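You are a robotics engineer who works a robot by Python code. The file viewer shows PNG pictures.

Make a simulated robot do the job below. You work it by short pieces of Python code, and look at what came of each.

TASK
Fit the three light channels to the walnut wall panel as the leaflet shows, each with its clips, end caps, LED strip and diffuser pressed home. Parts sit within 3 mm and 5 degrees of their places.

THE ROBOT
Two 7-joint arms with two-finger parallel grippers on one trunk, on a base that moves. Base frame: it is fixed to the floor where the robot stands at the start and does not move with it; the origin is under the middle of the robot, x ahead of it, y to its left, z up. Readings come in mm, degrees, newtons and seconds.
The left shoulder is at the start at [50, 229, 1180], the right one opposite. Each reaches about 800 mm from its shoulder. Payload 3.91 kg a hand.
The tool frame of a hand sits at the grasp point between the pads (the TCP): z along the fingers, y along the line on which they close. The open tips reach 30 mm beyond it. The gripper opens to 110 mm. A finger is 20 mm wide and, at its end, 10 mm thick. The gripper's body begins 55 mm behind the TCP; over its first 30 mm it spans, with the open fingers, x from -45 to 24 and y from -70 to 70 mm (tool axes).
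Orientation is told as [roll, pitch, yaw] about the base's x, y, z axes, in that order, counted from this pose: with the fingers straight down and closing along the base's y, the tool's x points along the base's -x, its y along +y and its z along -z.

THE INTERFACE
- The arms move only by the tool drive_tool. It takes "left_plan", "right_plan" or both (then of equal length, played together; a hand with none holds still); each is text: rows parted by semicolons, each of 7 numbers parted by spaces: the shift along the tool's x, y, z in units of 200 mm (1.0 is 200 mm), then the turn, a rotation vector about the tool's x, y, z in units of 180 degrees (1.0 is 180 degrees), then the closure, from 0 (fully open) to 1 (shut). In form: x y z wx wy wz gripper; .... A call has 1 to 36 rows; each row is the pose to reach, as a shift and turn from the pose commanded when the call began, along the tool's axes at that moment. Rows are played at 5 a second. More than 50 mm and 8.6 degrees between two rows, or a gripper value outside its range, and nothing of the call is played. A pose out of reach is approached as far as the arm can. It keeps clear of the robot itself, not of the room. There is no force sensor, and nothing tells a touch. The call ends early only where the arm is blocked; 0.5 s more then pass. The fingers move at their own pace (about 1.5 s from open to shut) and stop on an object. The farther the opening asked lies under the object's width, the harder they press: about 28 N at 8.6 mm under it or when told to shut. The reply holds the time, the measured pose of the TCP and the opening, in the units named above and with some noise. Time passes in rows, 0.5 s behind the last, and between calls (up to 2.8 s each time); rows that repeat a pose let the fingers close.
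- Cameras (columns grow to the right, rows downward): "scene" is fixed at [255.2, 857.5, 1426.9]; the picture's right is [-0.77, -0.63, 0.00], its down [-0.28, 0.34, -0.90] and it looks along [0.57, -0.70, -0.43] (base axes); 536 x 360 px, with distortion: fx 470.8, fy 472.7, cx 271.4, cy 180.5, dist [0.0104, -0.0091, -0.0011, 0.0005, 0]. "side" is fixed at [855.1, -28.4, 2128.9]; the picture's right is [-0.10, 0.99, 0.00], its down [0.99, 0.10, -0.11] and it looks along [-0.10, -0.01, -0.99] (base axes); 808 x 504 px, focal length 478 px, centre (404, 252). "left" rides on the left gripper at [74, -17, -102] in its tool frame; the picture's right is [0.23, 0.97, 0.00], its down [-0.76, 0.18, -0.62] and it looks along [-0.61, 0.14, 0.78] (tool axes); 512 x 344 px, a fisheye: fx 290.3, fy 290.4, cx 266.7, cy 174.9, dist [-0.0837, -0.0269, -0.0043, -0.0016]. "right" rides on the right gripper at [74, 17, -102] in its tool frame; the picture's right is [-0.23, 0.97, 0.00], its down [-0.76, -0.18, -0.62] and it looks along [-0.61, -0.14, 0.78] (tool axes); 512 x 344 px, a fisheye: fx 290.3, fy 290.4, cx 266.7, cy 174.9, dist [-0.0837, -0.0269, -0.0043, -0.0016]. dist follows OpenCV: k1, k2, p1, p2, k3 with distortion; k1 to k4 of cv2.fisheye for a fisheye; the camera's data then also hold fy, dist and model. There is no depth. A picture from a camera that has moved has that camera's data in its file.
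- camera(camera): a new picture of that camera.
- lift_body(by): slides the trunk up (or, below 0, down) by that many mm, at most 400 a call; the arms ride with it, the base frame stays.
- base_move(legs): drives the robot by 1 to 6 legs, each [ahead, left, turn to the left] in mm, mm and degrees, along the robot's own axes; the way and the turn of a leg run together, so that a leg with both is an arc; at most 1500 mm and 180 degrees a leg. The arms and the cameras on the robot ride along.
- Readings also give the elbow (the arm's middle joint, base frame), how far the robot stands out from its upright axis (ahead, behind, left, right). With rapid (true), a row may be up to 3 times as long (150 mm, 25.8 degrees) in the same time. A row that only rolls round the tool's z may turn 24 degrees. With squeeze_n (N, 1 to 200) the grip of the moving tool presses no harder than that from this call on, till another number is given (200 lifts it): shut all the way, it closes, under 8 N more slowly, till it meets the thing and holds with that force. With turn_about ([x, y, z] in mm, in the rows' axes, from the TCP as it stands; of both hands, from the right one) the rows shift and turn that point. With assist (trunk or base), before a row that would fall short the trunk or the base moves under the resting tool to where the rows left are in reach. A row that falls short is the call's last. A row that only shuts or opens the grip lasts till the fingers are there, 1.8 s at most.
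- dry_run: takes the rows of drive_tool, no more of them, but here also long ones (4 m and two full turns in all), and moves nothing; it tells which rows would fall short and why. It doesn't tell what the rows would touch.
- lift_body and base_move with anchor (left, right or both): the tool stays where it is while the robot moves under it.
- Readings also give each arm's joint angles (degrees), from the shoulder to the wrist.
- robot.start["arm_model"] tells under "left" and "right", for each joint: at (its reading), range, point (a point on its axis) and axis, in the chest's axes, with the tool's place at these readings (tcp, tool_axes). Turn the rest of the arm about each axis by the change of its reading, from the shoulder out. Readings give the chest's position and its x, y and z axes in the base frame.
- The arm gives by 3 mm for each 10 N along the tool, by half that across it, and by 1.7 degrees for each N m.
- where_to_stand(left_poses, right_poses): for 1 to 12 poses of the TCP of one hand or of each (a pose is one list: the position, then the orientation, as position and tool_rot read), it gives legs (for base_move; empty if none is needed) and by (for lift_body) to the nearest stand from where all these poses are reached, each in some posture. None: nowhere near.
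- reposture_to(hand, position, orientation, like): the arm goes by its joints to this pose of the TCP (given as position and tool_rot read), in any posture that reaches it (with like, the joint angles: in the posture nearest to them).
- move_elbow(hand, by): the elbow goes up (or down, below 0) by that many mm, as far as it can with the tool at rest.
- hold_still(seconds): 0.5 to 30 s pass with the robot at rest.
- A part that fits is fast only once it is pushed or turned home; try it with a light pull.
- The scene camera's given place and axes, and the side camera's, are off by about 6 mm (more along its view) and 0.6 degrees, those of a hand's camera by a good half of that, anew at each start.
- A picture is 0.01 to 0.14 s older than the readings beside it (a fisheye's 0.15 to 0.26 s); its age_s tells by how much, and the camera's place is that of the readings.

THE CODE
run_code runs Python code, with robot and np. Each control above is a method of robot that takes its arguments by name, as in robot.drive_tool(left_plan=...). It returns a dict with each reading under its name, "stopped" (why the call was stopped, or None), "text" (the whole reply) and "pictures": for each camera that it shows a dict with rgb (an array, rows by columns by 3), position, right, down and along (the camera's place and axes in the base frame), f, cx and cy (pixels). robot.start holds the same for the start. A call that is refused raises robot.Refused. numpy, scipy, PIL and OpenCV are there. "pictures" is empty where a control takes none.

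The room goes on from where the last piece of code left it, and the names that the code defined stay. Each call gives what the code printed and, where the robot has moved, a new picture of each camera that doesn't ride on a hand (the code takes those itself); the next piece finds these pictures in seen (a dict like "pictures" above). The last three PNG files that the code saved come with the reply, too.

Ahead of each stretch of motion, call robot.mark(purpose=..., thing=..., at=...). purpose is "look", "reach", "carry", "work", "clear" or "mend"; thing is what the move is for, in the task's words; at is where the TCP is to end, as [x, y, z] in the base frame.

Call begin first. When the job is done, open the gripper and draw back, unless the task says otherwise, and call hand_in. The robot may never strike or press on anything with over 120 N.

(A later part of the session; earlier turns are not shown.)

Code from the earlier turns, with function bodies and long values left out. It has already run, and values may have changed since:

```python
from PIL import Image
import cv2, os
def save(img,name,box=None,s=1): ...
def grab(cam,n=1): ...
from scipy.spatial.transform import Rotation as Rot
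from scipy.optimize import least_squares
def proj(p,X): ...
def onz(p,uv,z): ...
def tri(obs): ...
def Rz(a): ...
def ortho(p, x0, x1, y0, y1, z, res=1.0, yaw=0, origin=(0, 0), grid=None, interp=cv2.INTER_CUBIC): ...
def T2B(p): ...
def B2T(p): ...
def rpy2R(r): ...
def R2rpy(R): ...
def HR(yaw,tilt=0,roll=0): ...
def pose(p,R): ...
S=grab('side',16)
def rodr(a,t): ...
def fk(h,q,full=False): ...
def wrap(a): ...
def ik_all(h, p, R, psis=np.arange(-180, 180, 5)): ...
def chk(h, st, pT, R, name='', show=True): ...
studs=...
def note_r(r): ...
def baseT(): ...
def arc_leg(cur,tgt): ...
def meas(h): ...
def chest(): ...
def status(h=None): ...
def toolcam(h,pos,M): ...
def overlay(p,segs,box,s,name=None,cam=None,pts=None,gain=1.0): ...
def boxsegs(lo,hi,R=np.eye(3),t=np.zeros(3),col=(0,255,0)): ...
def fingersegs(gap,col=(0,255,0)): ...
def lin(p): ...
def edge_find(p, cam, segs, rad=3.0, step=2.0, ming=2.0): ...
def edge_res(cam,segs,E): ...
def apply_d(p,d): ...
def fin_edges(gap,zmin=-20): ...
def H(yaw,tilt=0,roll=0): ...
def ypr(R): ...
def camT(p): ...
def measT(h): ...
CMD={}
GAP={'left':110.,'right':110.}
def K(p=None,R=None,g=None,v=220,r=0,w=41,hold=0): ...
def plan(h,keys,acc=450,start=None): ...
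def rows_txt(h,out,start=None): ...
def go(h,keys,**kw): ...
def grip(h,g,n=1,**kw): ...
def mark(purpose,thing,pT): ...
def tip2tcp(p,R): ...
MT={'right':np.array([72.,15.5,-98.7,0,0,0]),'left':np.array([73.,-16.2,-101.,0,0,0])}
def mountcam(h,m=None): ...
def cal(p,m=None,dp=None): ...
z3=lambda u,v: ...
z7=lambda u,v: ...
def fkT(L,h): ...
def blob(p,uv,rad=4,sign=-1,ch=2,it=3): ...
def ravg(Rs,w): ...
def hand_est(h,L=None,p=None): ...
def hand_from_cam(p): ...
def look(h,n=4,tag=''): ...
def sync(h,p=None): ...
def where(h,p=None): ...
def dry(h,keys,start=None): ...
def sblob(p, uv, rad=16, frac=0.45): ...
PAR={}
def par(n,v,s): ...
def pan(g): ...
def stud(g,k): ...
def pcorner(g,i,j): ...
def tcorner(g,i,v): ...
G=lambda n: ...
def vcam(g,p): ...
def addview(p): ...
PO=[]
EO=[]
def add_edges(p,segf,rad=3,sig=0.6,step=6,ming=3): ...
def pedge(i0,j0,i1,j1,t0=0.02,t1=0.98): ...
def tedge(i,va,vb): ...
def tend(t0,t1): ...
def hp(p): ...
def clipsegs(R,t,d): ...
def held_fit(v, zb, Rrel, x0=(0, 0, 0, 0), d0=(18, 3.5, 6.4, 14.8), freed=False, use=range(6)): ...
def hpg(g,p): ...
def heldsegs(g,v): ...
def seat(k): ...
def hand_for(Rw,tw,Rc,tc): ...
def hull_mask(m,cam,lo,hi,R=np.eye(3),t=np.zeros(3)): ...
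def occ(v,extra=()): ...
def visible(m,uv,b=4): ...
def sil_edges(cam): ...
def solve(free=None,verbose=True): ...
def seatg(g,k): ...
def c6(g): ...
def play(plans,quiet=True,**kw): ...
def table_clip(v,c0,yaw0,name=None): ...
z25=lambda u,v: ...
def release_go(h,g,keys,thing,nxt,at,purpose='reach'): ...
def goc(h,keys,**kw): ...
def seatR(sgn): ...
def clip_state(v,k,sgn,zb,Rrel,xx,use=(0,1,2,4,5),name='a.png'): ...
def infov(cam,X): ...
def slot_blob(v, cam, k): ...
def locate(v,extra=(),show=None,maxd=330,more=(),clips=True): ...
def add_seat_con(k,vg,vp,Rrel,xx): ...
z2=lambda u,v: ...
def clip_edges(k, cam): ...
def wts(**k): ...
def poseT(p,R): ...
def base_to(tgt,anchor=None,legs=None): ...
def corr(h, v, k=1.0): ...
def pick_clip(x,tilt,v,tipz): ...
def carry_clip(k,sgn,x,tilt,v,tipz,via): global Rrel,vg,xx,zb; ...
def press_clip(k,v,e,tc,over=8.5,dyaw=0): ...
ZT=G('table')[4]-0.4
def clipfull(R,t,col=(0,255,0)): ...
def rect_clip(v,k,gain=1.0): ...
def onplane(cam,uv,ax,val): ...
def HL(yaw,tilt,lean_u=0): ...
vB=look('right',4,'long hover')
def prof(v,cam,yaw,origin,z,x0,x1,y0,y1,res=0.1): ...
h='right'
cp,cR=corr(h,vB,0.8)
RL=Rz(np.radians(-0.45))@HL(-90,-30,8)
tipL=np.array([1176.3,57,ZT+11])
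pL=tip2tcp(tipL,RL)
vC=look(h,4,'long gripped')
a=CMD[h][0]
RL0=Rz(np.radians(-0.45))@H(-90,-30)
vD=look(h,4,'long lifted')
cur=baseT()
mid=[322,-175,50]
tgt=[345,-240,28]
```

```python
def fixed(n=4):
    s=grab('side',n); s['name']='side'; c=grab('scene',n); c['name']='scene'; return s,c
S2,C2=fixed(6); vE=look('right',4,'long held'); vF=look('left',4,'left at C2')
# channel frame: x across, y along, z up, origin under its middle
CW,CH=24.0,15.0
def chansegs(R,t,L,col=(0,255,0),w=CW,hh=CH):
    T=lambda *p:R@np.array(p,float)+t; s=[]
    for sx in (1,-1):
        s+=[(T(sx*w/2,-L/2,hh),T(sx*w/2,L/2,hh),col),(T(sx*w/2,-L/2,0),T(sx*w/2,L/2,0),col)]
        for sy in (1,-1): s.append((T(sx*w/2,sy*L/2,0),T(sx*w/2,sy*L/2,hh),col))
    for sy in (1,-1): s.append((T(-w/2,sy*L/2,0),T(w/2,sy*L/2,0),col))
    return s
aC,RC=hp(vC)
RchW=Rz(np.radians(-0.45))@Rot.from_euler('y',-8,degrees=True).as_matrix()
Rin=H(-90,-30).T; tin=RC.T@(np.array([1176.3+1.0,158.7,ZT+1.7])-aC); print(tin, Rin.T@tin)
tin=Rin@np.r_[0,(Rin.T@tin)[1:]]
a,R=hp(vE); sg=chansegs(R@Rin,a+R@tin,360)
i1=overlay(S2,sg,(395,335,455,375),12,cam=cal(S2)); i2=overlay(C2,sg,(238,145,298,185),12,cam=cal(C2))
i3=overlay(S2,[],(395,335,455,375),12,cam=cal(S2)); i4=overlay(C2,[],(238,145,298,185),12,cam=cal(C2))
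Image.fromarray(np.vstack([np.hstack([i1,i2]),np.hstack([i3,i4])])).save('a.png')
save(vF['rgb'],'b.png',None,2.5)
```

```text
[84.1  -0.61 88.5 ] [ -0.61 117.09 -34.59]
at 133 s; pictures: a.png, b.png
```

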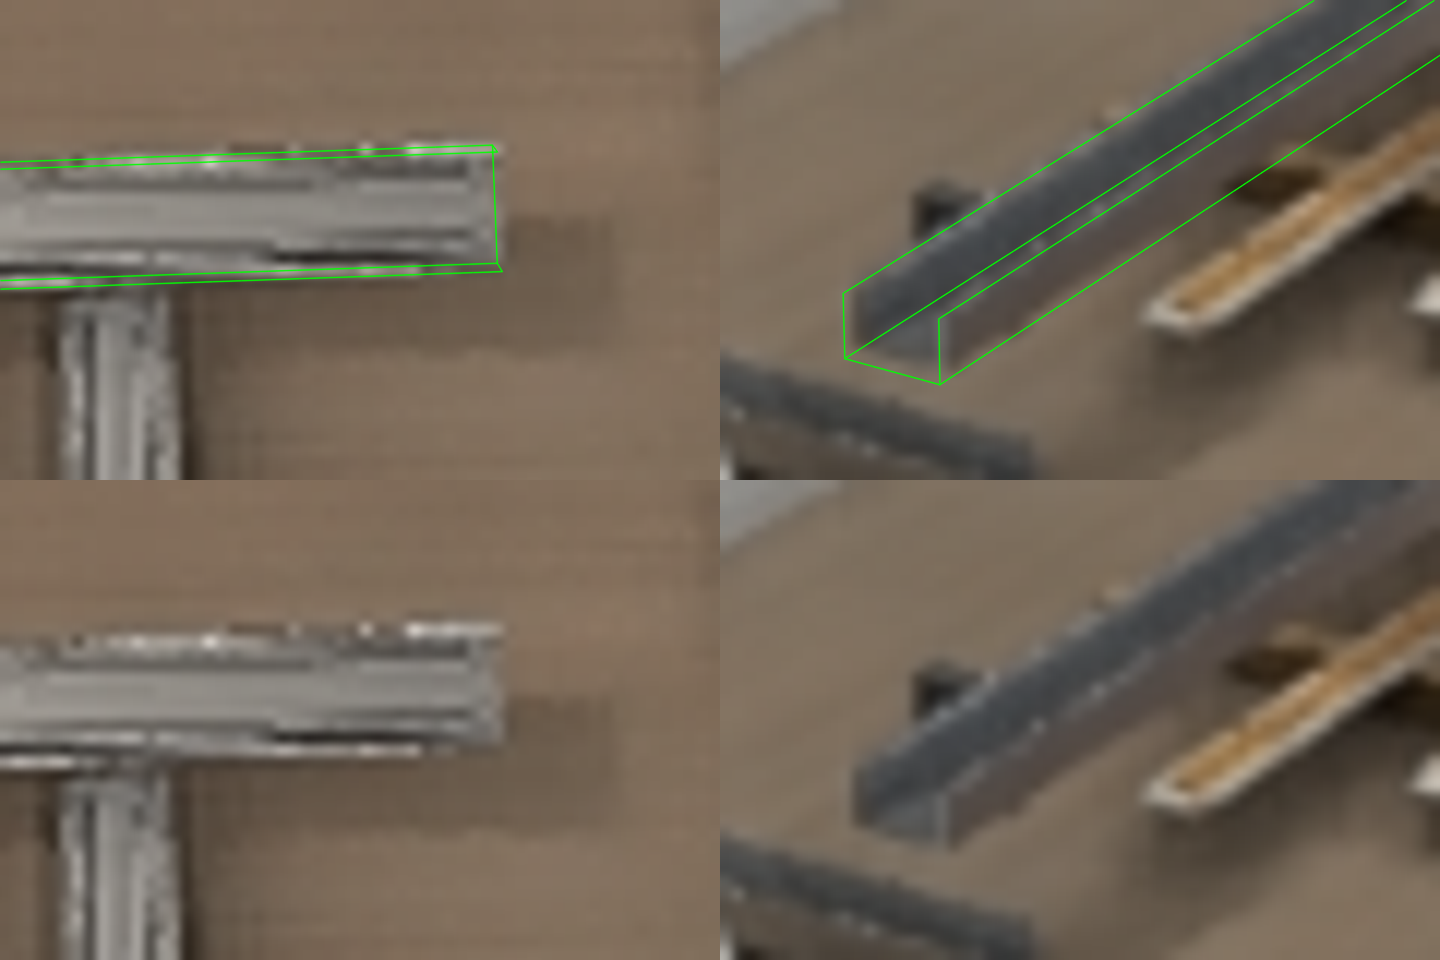

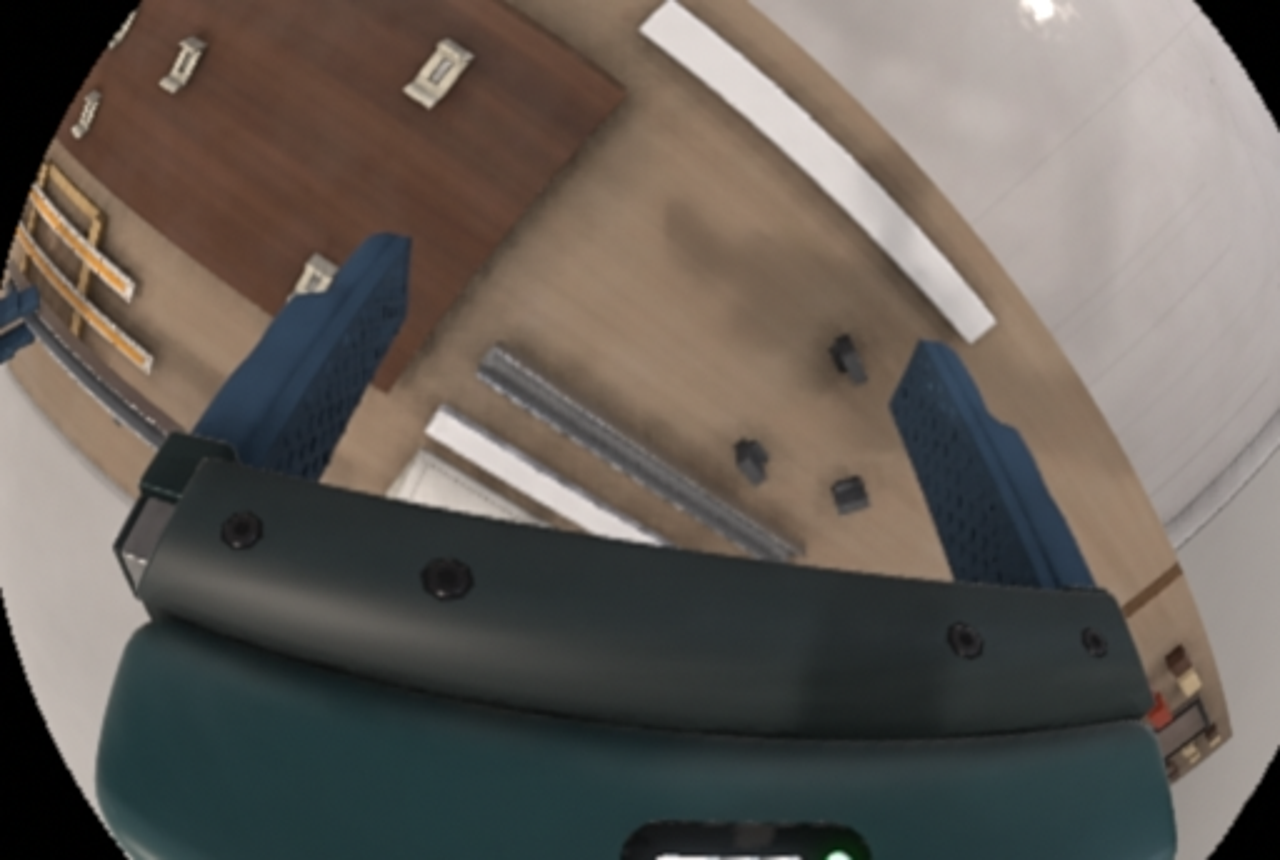

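```python
ROW={'near':('nr','nl',280.),'mid':('mr','ml',200.),'far':('fr','fl',360.)}
PAR['s_fl'][0][1]=149.7
def rowpose(r):
    a,b,L=ROW[r]; return pan(G)[0],(seat(a)+seat(b))/2+[0,0,4.0]
Rw,tw=rowpose('far'); pt,Rt=hand_for(Rw,tw,Rin,tin); print(pt,ypr(Rt),tw)
mark('carry','long channel',pt)
goc(h,[K(pt+[10,0,48],Rt,v=150,r=30),K(pt+[0,0,15],None,v=70,hold=2)])
vG=look(h,4,'long over'); where(h,vG)
CHBOX=[([-14,-14,10],[130,14,120])]
def heldbox(Rin,tin,L,w=26,hh=17): return [([-w/2,-L/2,-1],[w/2,L/2,hh],Rin,tin)]
def occ(v,extra=()):
    h=v['hand']; cam=mountcam(h); m=np.zeros((344,512),np.uint8); g=v['gap']
    def hull(lo,hi,R=np.eye(3),t=np.zeros(3)):
        n=max(1,int((hi[1]-lo[1])/20))
        for y0,y1 in zip(np.linspace(lo[1],hi[1],n+1)[:-1],np.linspace(lo[1],hi[1],n+1)[1:]):
            pts=np.concatenate([np.linspace(a,b,5) for a,b,_ in boxsegs([lo[0],y0,lo[2]],[hi[0],y1,hi[2]],R,t)])
            if infov(cam,pts).all(): cv2.fillConvexPoly(m,cv2.convexHull(np.round(proj(cam,pts)).astype(np.int32)),1)
    for sg in (1,-1):
        for (z0,z1,th) in ((8,31,11),(-55,12,18)):
            ys=sorted([sg*(g/2-1),sg*(g/2+th)]); hull([-11,ys[0],z0],[11,ys[1],z1])
    if h=='right': poly=[(0,344),(60,250),(88,236),(160,222),(280,210),(440,180),(468,176),(495,220),(512,260),(512,344)]
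    else: poly=[(0,344),(20,250),(45,205),(68,168),(130,184),(250,208),(380,226),(445,230),(470,290),(480,344)]
    cv2.fillPoly(m,[np.array(poly,np.int32)],1)
    for e in extra: hull(*e)
    yy,xx=np.mgrid[:344,:512]; m[np.hypot(xx-266.7,yy-174.9)>262]=1
    return cv2.dilate(m,np.ones((7,7),np.uint8))
a,R=locate(vG,heldbox(Rin,tin,360))
def allclips(): return sum([clipfull(seatR(-1),seat(k_)) for k_ in studs],[])
def visible_segs(cam,segs): return [s for s in segs if infov(cam,np.array([s[0],s[1]])).all()]
def split(segs,step=25):
    out=[]
    for s in segs:
        n=max(1,int(np.linalg.norm(np.asarray(s[1])-s[0])/step)); P=np.linspace(s[0],s[1],n+1); out+=[(P[i],P[i+1])+tuple(s[2:]) for i in range(n)]
    return out
cam=vcam(G,vG); sg=chansegs(R@Rin,a+R@tin,360,(255,255,0))
overlay(vG,visible_segs(cam,split(allclips()+sg)),(0,0,512,250),2.8,'a.png',cam=cam)
S3,C3=fixed(6)
i1=overlay(S3,[],(395,285,440,315),16,cam=cal(S3)); i2=overlay(C3,[],(285,180,330,210),16,cam=cal(C3))
Image.fromarray(np.hstack([i1,i2])).save('b.png')
print('chan minus seat',a+R@tin-tw,np.degrees(Rot.from_matrix(R@Rin@Rw.T).as_rotvec()))
```

```text
[ 832.2  -378.97  913.65] [-90.59 -30.     0.  ] [ 833.41 -261.89  879.06]
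right at [ 830.93 -378.82  927.11] [-90.45 -29.89  -0.07] | minus cmd [-1.26  0.15 -1.54] [-0.11  0.06  0.18] gap 23.0 q [ 68.  94. -87. 119. -76.  50. -47.] elbow [ 645. -694. 1185.] chest z 1182.3 t 134.9
dp32 [ 0.09 -0.25  0.03 -0.    0.03 -0.  ] +- [0.24 0.31 0.33 0.06 0.06 0.06]
  pts [('ml*', [1.2, 0.0])] edges [(5, -0.25, 0.21), (24, -0.22, 0.09)]
chan minus seat [-1.59 -0.16 13.27] [-0.11  0.09  0.18]
at 135 s; pictures: scene, side, a.png, b.png
```

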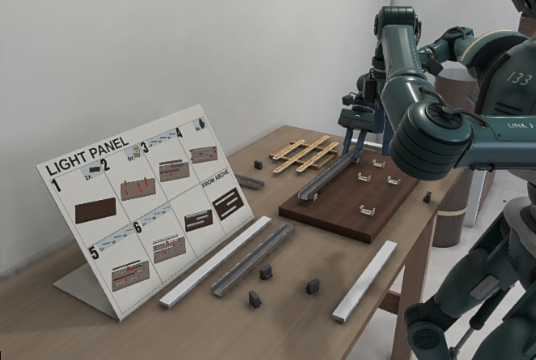

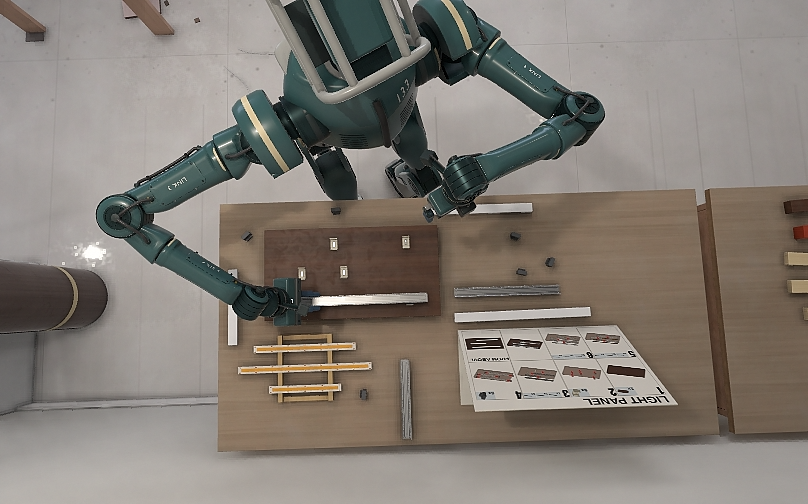

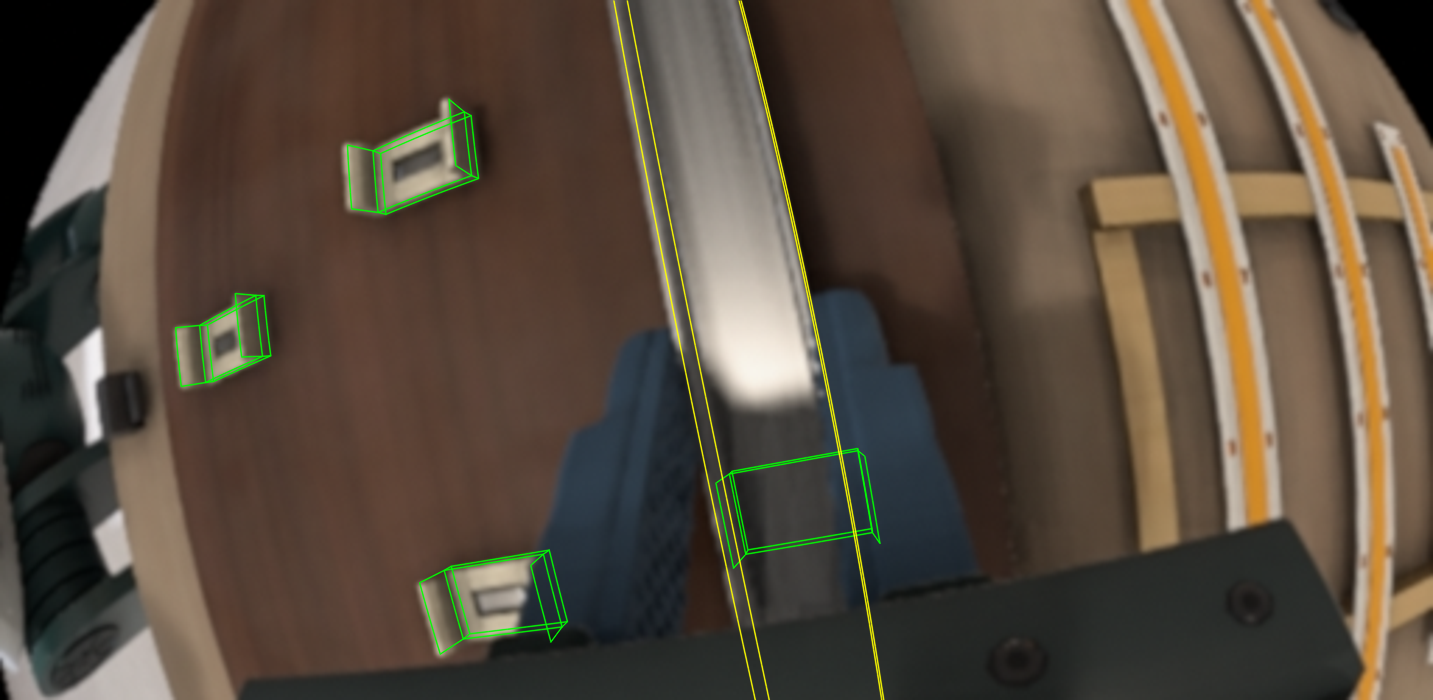

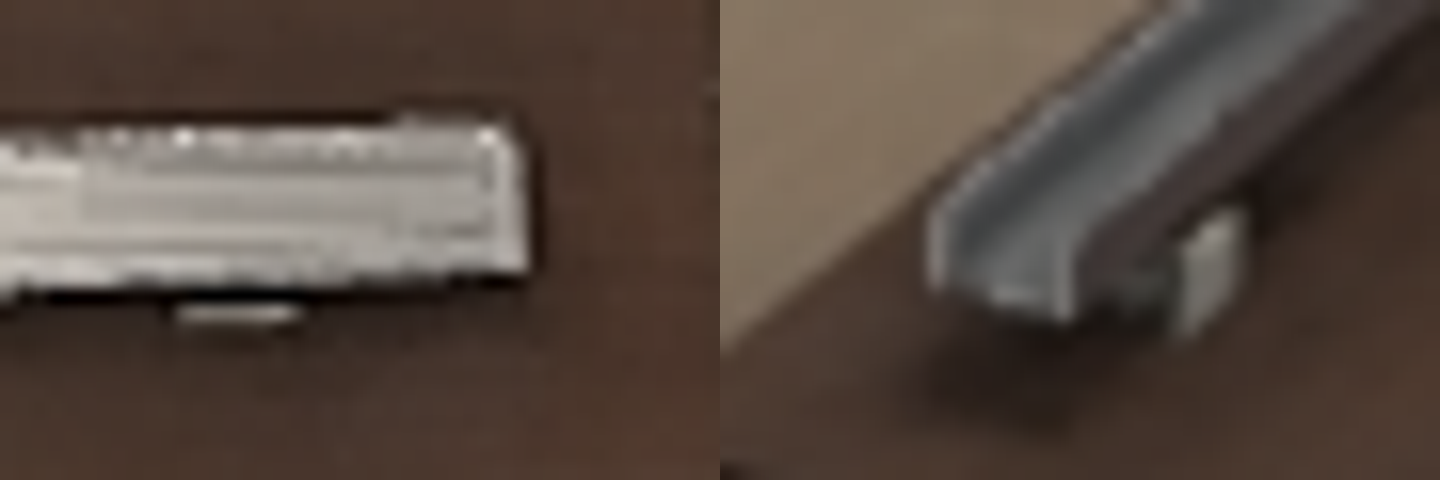

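```python
def bar_fit(v,Rin,tin,y0,y1,w=CW,hh=CH,h0=0.0,freew=True,rads=(4,2),ming=2):
    cam=mountcam(v['hand']); cy=(Rin.T@(cam['position']-tin))[0]
    def ps(x): 
        R=Rin@Rz(np.radians(x[1])); piv=Rin.T@(-tin); piv[2]=0; piv[0]=0
        return R,tin+Rin@(piv+[x[0],0,0])-R@piv
    def sg(x):
        R,t=ps(x); out=[]
        for sx in (1,-1):
            z=h0 if sx*cy>x[2]/2 else hh
            out.append((R@np.array([sx*x[2]/2,y0,z])+t,R@np.array([sx*x[2]/2,y1,z])+t))
        return out
    x=np.array([0,0,w])
    for rad in rads:
        E=edge_find(v,cam,sg(x),rad,3,ming)
        x=least_squares(lambda x:np.r_[edge_res(cam,sg(x),E)/0.4,(x[2]-w)/(2 if freew else 0.01)],x,loss='soft_l1').x
    r=edge_res(cam,sg(x),E); print('bar fit dx,dyaw,w',x,'n',[sum(e[0]==i for e in E) for i in (0,1)],'rms',r.std().round(2))
    return ps(x)
for vv in (vD,vE,vG): Rin2,tin2=bar_fit(vv,Rin,tin,-90,-25)
a,R=hp(vG); e=a+R@tin2-tw; er=np.degrees(Rot.from_matrix(R@Rin2@Rw.T).as_rotvec()); print(e,er)
for k_,yy in (('fr',-135),('fl',135)): print(k_,a+R@(tin2+Rin2@np.array([0,yy,0]))-seat(k_))
cs=cal(S3)
im=ortho(dict(cs,flt=S3['flt']),810,856,-180,-70,tw[2]+13+14,0.1,grid=10); save(im,'a.png'); print(seat('fl'))
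```

```text
bar fit dx,dyaw,w [-0.03  0.07 22.55] n [33, 34] rms 0.2
bar fit dx,dyaw,w [ 0.1   0.15 22.59] n [33, 34] rms 0.21
bar fit dx,dyaw,w [-0.64  0.18 24.53] n [33, 35] rms 0.1
[-2.59 -0.16 13.27] [-0.11  0.09  0.36]
fr [-1.79 -0.35 17.53]
fl [-3.4   0.03 17.01]
[ 834.77 -127.08  875.06]
at 135 s; pictures: a.png
```

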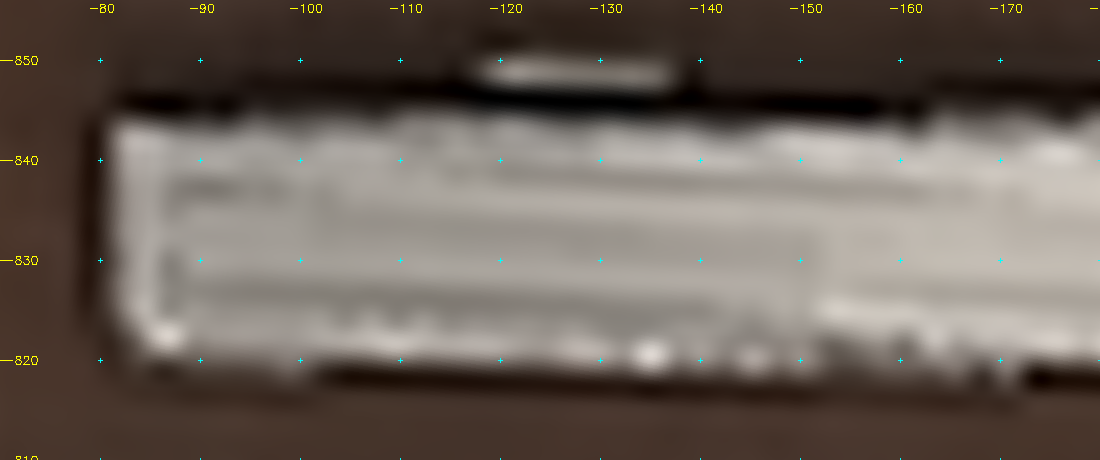

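```python
def give(R,F):
    # command offset that makes the hand push with force F (N, table frame)
    return R@(np.array([0.15,0.15,0.3])*(R.T@np.asarray(F,float)))
cp,cR=corr(h,vG); a,R=hp(vG)
R1=Rz(np.radians(-0.32))@Rot.from_euler('x',0.0,degrees=True).as_matrix()@R; cen=a+R@tin+np.array([2.05,0.0,-13.3]); tgt=cen-R1@tin
mark('work','long channel',tgt)
go(h,[K(cp(tgt+[0,0,11.8]),cR(R1),v=15,r=1),K(cp(tgt),None,v=20,r=1),K(cp(tgt+give(R1,[0,0,-30])),None,v=18,hold=2)])
vH=look(h,4,'long pressed'); where(h,vH); aH,RH=locate(vH,heldbox(Rin,tin,360)); print('chan minus seat',aH+RH@tin-tw,'force',np.linalg.solve(RH@np.diag([.15,.15,.3])@RH.T,CMD[h][0]-cp(aH)))
S3,C3=fixed(6); sg=chansegs(Rw,tw,360)
i1=overlay(S3,[],(395,285,440,315),14,cam=cal(S3)); i2=overlay(C3,sg,(285,183,330,213),14,cam=cal(C3)); i3=overlay(C3,[],(285,183,330,213),14,cam=cal(C3))
Image.fromarray(np.hstack([i1,i2,i3])).save('b.png')
overlay(vH,[],(130,0,400,230),3,'a.png')
```

```text
right at [ 831.6  -379.38  911.16] [-90.72 -30.09   0.14] | minus cmd [-2.01 -2.36  3.69] [ 0.09 -0.13  0.12] gap 23.0 q [ 66.  93. -88. 118. -76.  47. -48.] elbow [ 652. -689. 1179.] chest z 1183.0 t 136.6
dp33 [ 0.44 -0.    0.21  0.    0.    0.  ] +- [0.26 0.6  0.34 0.06 0.06 0.06]
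  pts [] edges [(4, 0.22, 0.34), (20, -0.03, 0.11)]
chan minus seat [ 0.32 -0.36 -2.1 ] force [  2.48   5.37 -19.26]
at 137 s; pictures: scene, side, b.png, a.png
```

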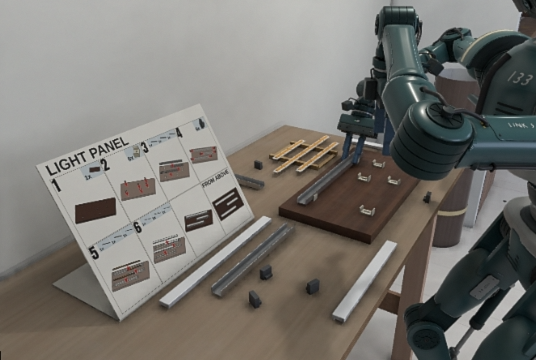

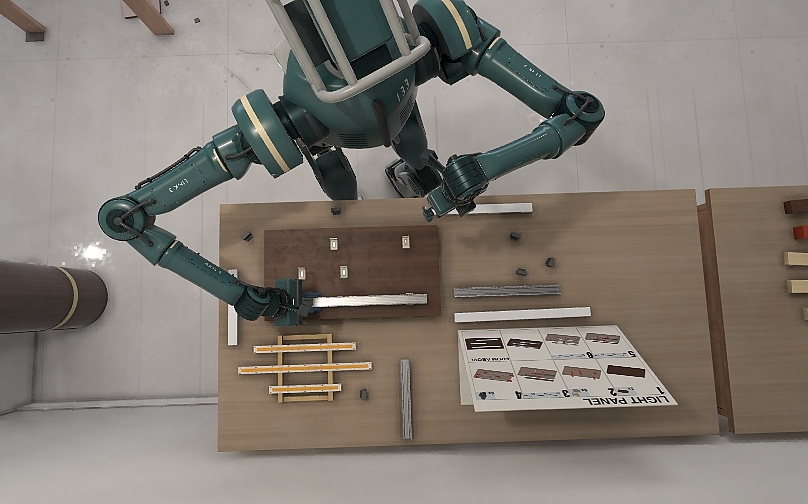

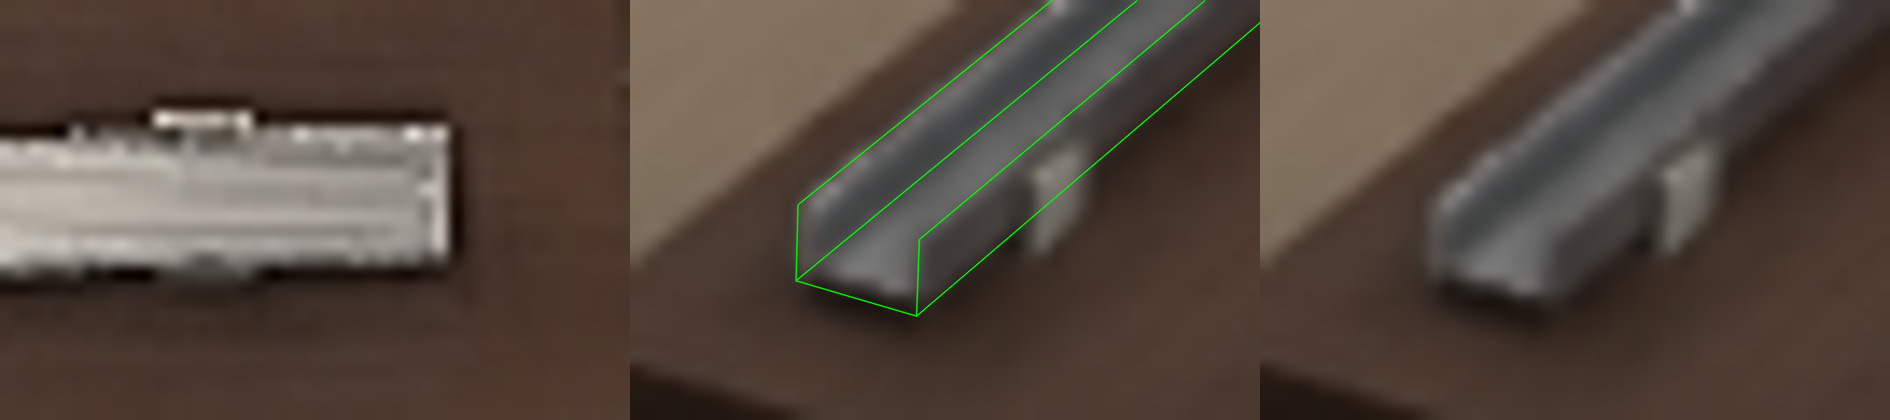

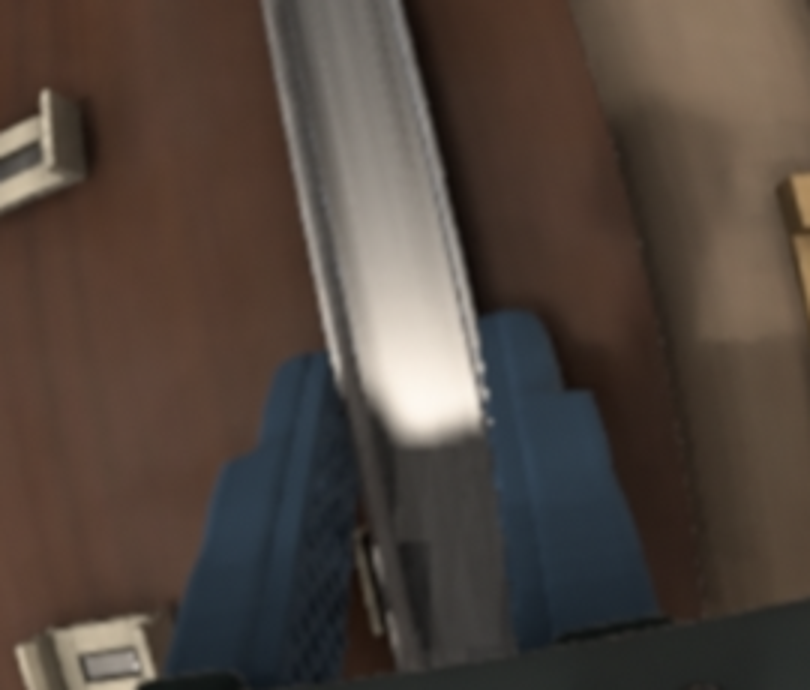

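```python
def force(h,cp,a,R): return np.linalg.solve(R@np.diag([.15,.15,.3])@R.T,CMD[h][0]-cp(a))
go(h,[K(cp(aH+give(RH,[0,0,-32])),None,v=18,hold=1)])
vI=look(h,3,'long pressed2'); aI,RI=locate(vI,heldbox(Rin,tin,360)); print('moved',aI-aH,'force',force(h,cp,aI,RI))
go(h,[K(cp(aI+give(RI,[0,0,6.5])),None,v=25,hold=2)])
vJ=look(h,3,'long pulled'); aJ,RJ=locate(vJ,heldbox(Rin,tin,360)); print('rise',aJ-aI,'force',force(h,cp,aJ,RJ)); where(h,vJ)
S4,C4=fixed(6)
Image.fromarray(np.hstack([overlay(c_,[],(285,183,330,213),12,cam=cal(C3)) for c_ in (C3,C4)])).save('b.png')
Image.fromarray(np.hstack([overlay(x_,[],(230,150,310,230),6,gain=1.5) for x_ in (vH,vI,vJ)])).save('a.png')
```

```text
dp34 [ 0.38 -0.    0.63  0.01  0.01 -0.  ] +- [0.21 0.6  0.33 0.06 0.06 0.06]
  pts [] edges [(7, 0.18, 0.19), (20, -0.11, 0.1)]
moved [-0.07 -0.2  -0.03] force [  0.45   1.19 -31.62]
dp35 [ 0.13 -0.    0.07  0.    0.    0.  ] +- [0.23 0.6  0.33 0.06 0.06 0.06]
  pts [] edges [(6, 0.04, 0.26), (20, -0.02, 0.11)]
rise [ 0.11 -0.16  0.17] force [-0.74  0.68  6.  ]
right at [ 831.95 -379.75  911.44] [-90.71 -30.1    0.25] | minus cmd [-1.19  0.17 -3.11] [ 0.1  -0.22  0.08] gap 23.0 q [ 66.  94. -88. 118. -76.  47. -48.] elbow [ 650. -691. 1182.] chest z 1182.4 t 138.2
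at 138 s; pictures: scene, side, b.png, a.png
```

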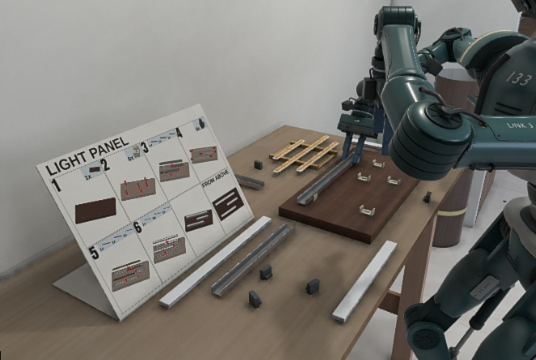

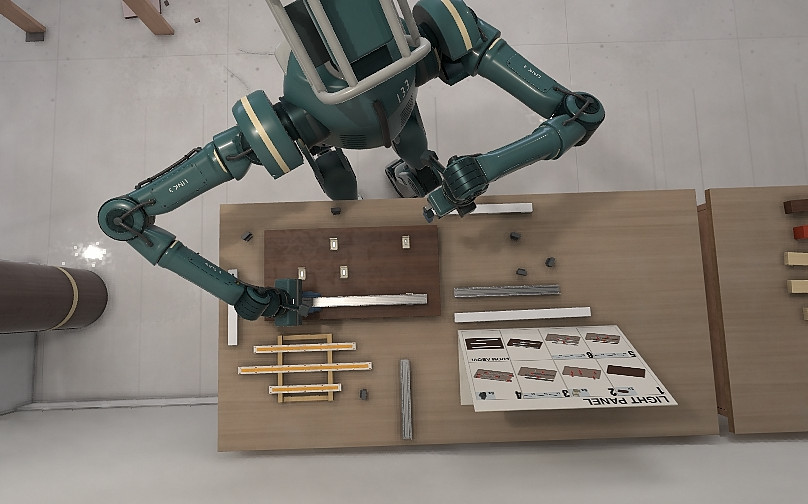

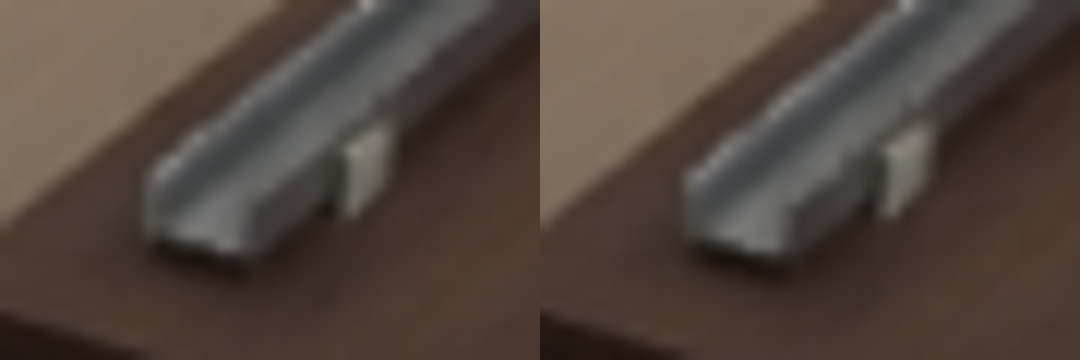

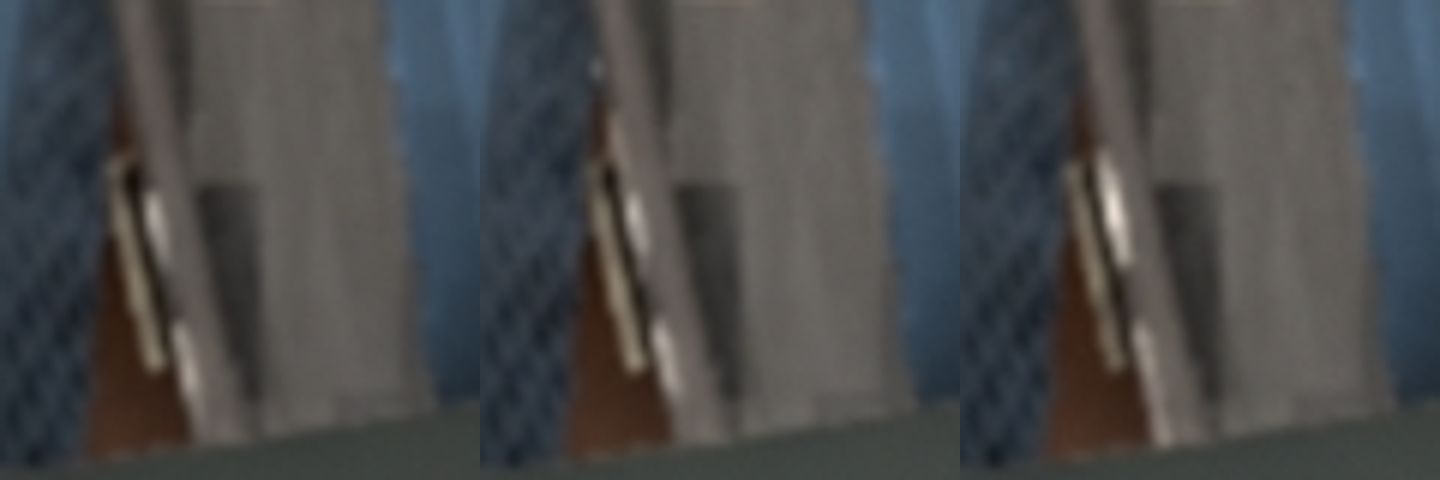

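```python
PAR['m_left'][0]=np.array([73,-16.2,-101,0,0,0.]); MT['left']=G('m_left').copy()
addview(vF); cam=vcam(G,vF)
for k_ in ('nl','ml'):
    uv,ar=slot_blob(vF,cam,k_); print(k_,ar,proj(cam,seat(k_)+[0,0,4])-uv)
a,R=locate(vF,clips=False,maxd=480,show='a.png')
for k_,uv in (('nl',z25(440,73)),('ml',z25(183,66))): print(k_,proj(vcam(G,vF),seat(k_)+[0,0,4])-uv)
cam=vcam(G,vF)
i1=ortho(dict(cam,flt=vF['flt']),790,905,-40,290,ZT+14,0.25,grid=20); cs=cal(S); i2=ortho(dict(cs,flt=S['flt']),790,905,-40,290,ZT+14,0.25,grid=20)
Image.fromarray(np.vstack([i1,i2])).save('b.png')
```

```text
nl 127.08 [[ 1.72 -0.96]]
ml 115.96000000000001 [[0.09 0.75]]
dp36 [-1.   -2.79 -0.23 -0.12  0.05 -0.05] +- [0.4  0.42 0.6  0.06 0.06 0.06]
  pts [] edges [(11, -1.32, 0.82), (14, -0.3, 0.14)]
nl [[3.5  0.28]]
ml [[ 3.24 -1.86]]
at 138 s; pictures: a.png, b.png
```

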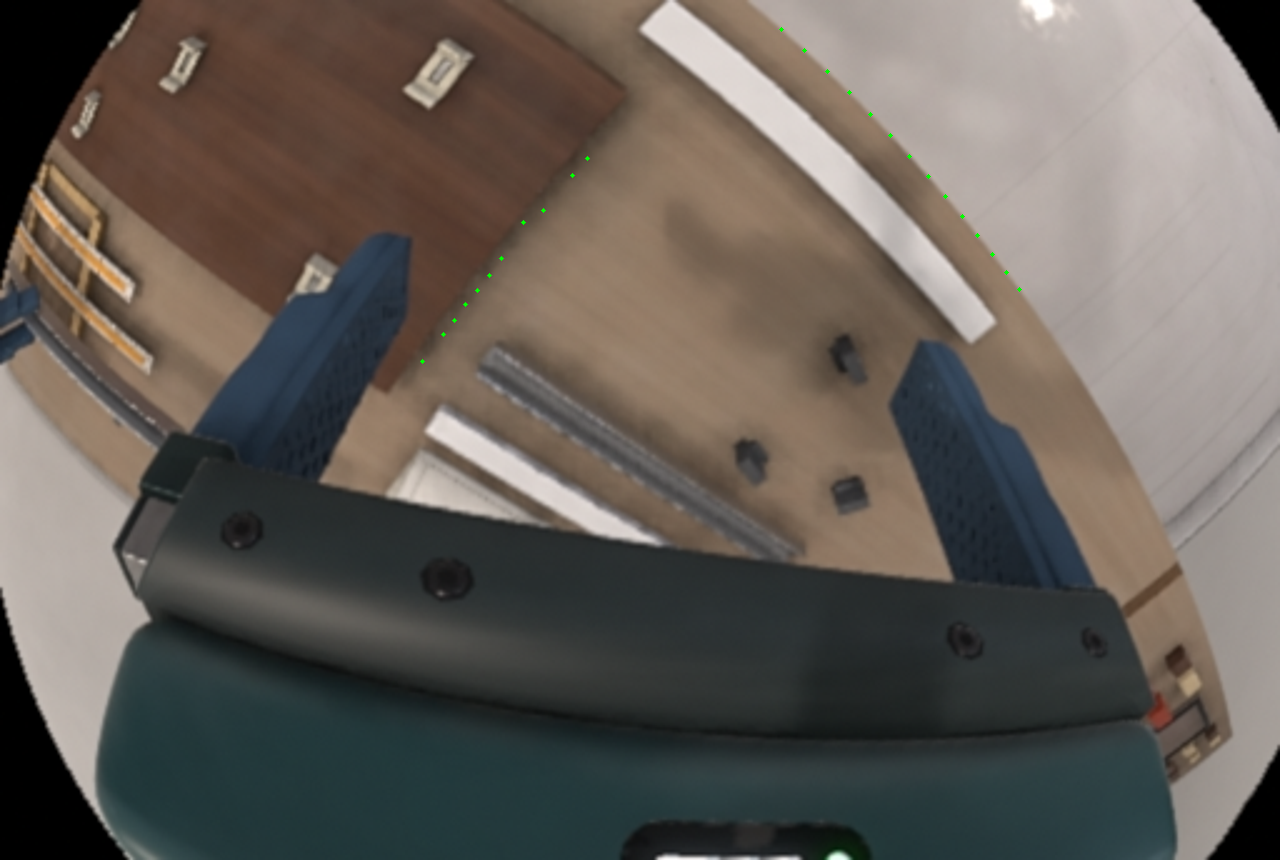

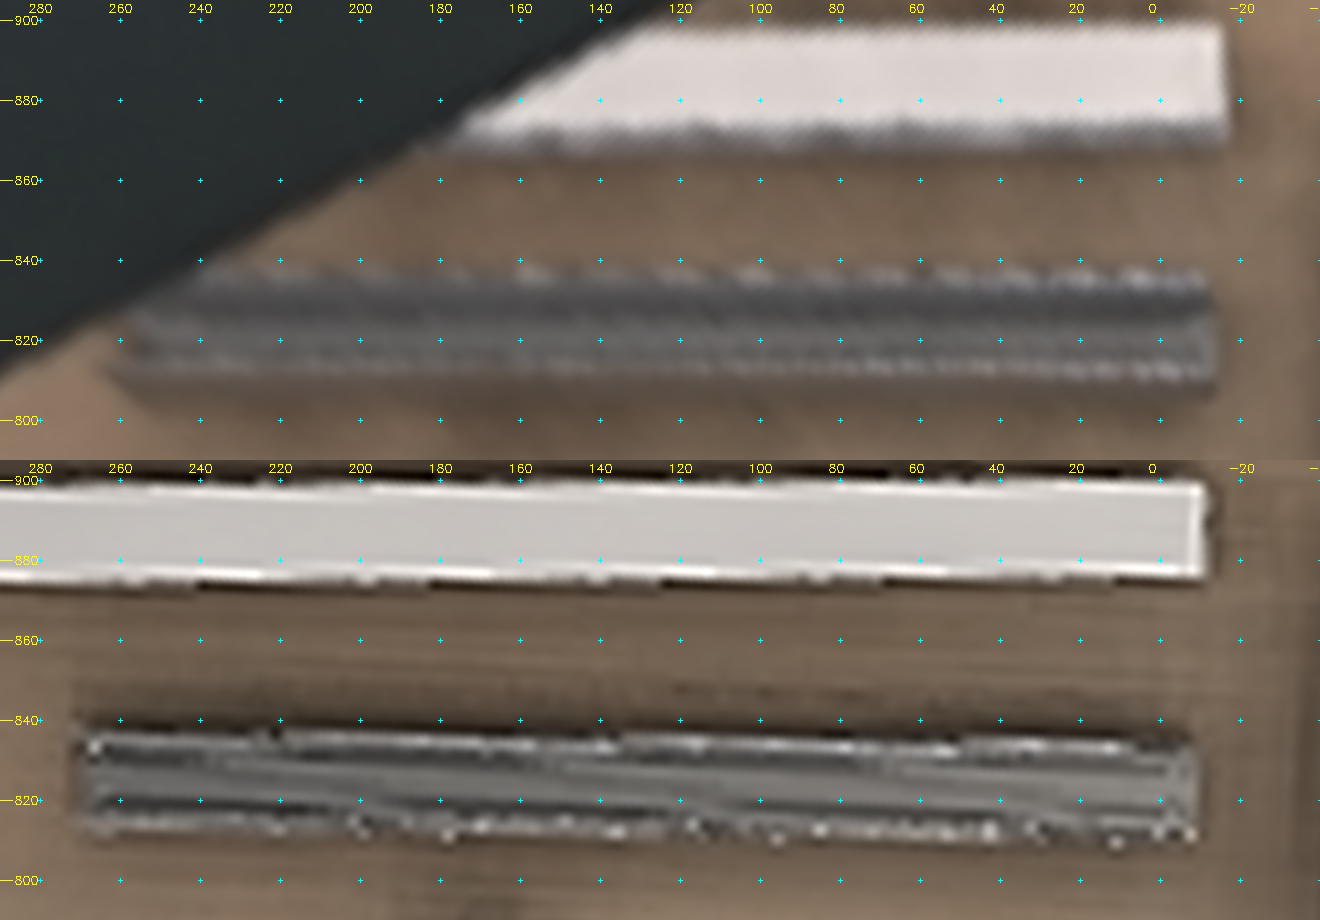

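```python
EO[:]=[o for o in EO if o[0] is not vF]; PO[:]=[o for o in PO if o[0] is not vF]; PAR[vF['dpn']][0][:]=0
i1=overlay(vF,[],(156,9,196,49),12); i2=overlay(vF,[],(53,6,93,46),12); i3=overlay(vF,[],(230,17,270,57),12)
Image.fromarray(np.hstack([i1,i2,i3])).save('a.png')
PO.append((vF,lambda g:seatg(g,'nl')+[0,0,4],z25(440,72),0.4)); PO.append((vF,lambda g:seatg(g,'ml')+[0,0,4],z25(184,65),0.4))
for fn in (pedge(-1,-1,-1,1,0.87,0.98),pedge(1,-1,1,1,0.35,0.72),tedge(0,660,880)):
    E=edge_find(vF,vcam(G,vF),fn(G),3,6,4); print(edge_res(vcam(G,vF),fn(G),E).round(1)); EO.append((vF,fn,E,0.8))
solve(free=['m_left',vF['dpn']])
for o in PO:
    if o[0] is vF: print(proj(vcam(G,vF),o[1](G))-o[2])
cam=vcam(G,vF); print('medium end',onz(cam,[z25(478,378),z25(499,343)],ZT+[15,0][0]),onz(cam,[z25(803,556)],ZT+15),'panel corner',onz(cam,[z25(625,93),z25(387,394)],875.06),pcorner(G,-1,1),pcorner(G,1,1))
```

```text
[2.1 2.3 2.3 2.3 2.2 2.1]
[-1.7 -1.8 -1.7 -1.7 -1.7 -1.7 -1.7 -1.6 -1.5 -1.5 -1.5]
[-1.2 -1.2 -1.2 -1.1 -1.1 -1.  -1.  -1.  -0.9 -0.9 -1.  -0.8 -0.9 -0.7 -0.7 -0.7 -0.7 -0.6 -0.7 -0.6 -0.6]
m_left [  73.4   -17.64 -101.16   -0.13    0.36    0.38] +- [1.49 1.36 1.57 0.22 0.16 0.18]
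dp36 [ 0.05 -0.02 -0.05  0.02  0.01 -0.  ] +- [0.59 0.59 0.59 0.06 0.06 0.06]
cost 142.6 n 1915
[[ 0.58 -1.1 ]]
[[ 0.43 -1.94]]
medium end [[836.53  -4.48 865.44]
 [806.69  -8.11 865.44]] [[815.04 270.04 865.44]] panel corner [[640.82 -47.12 875.06]
 [879.22 -47.65 875.06]] [641.47 -45.11 875.06] [880.22 -47.57 875.06]
at 138 s; pictures: a.png
```

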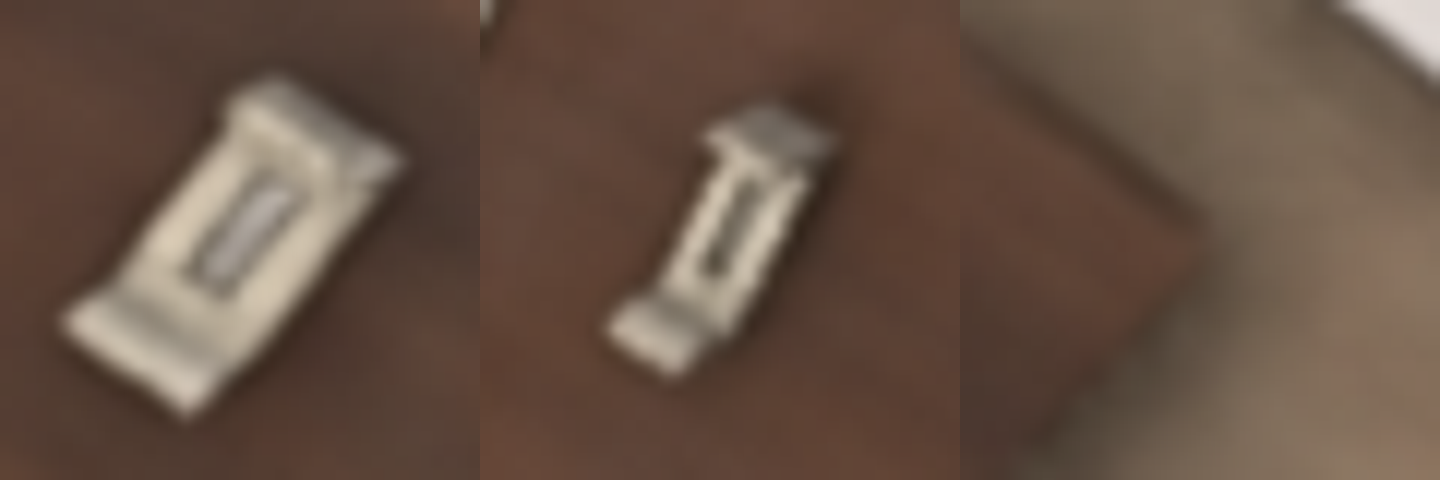

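```python
EO[:]=[o for o in EO if o[0] is not vF]; PO[:]=[o for o in PO if o[0] is not vF]
PO.append((vF,lambda g:seatg(g,'nl')+[0,0,4],np.array([175.75,27.9]),0.3)); PO.append((vF,lambda g:seatg(g,'ml')+[0,0,4],np.array([73.6,24.5]),0.3))
PO.append((vF,lambda g:pcorner(g,-1,1),np.array([249.9,37.2]),0.7)); PO.append((vF,lambda g:pcorner(g,1,1),z25(387,394),0.7))
for fn in (pedge(1,-1,1,1,0.35,0.72),tedge(0,660,880)):
    E=edge_find(vF,vcam(G,vF),fn(G),3,8,4); EO.append((vF,fn,E,1.0))
solve(free=['m_left',vF['dpn']])
print([ (proj(vcam(G,vF),o[1](G))-o[2]).round(1).tolist() for o in PO if o[0] is vF])
def drychk(plans):
    n=max(len(o) for o in plans.values()); kw={}
    for hh,o in plans.items():
        o=o+[o[-1]]*(n-len(o)); o=o if n<=36 else [o[int(i)] for i in np.linspace(0,n-1,36)]; kw[hh+'_plan']=rows_txt(hh,o)
    t=robot.dry_run(**kw)['text']
    if not t.startswith('every row'): print('DRY',t); raise RuntimeError('dry')
def plang(h,g,keys):
    old=GAP[h]; GAP[h]=g; o=plan(h,keys); GAP[h]=old; return o
RS=H(-0.4,23); tipS=np.array([1092.3,-147.6,ZT+7]); pS=tip2tcp(tipS,RS)
RM=H(90-0.35,0); tipM=np.array([823.3,131,ZT+3.5]); pM=tip2tcp(tipM,RM)
a=CMD['right'][0]
pr=plang('right',42,[K(a+[0,-22,50],None,v=140,r=40),K([985,-230,965],H(-25,12),r=80),K(pS-40*RS[:,2],RS,g=42,hold=2)])
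pl=plan('left',[K(pM+[-20,-10,100],H(84),g=46,r=60),K(pM+[0,0,42],RM,g=42,v=150,hold=2)])
drychk({'right':pr,'left':pl}); print(len(pr),len(pl))
mark('clear','long channel',a); grip('right',42)
mark('reach','short channel',pS); play({'right':pr,'left':pl})
vS=look('right',4,'short hover'); where('right',vS); vM=look('left',4,'medium hover'); where('left',vM)
Image.fromarray(np.hstack([overlay(x_,[],(0,0,512,260),1.5) for x_ in (vS,vM)])).save('a.png')
```

```text
m_left [  74.53  -15.42 -101.96   -0.15    0.06    0.4 ] +- [1.38 1.27 1.35 0.21 0.15 0.15]
dp36 [-0.07  0.07 -0.    0.01  0.   -0.01] +- [0.59 0.59 0.59 0.06 0.06 0.06]
cost 102.4 n 1905
[[[-0.1, -0.1]], [[0.1, -0.2]], [[-0.2, 1.1]], [[0.1, 0.4]]]
18 13
right at [1064.65 -147.67  920.21] [-0.36 23.17 -0.21] | minus cmd [-0.3  -0.26 -1.66] [-0.2  -0.17 -0.04] gap 42.5 q [  82.   25.  -92.   53. -114.   70. -118.] elbow [ 808. -383. 1143.] chest z 1184.6 t 142.7
left at [823.14 131.91 927.15] [89.73 -0.06  0.03] | minus cmd [-0.16  0.91  1.21] [-0.06  0.03  0.08] gap 42.2 q [ 84.  14. -91.  55. -94.  84. -77.] elbow [ 529.  181. 1150.] chest z 1184.6 t 142.7
at 143 s; pictures: scene, side, a.png
```

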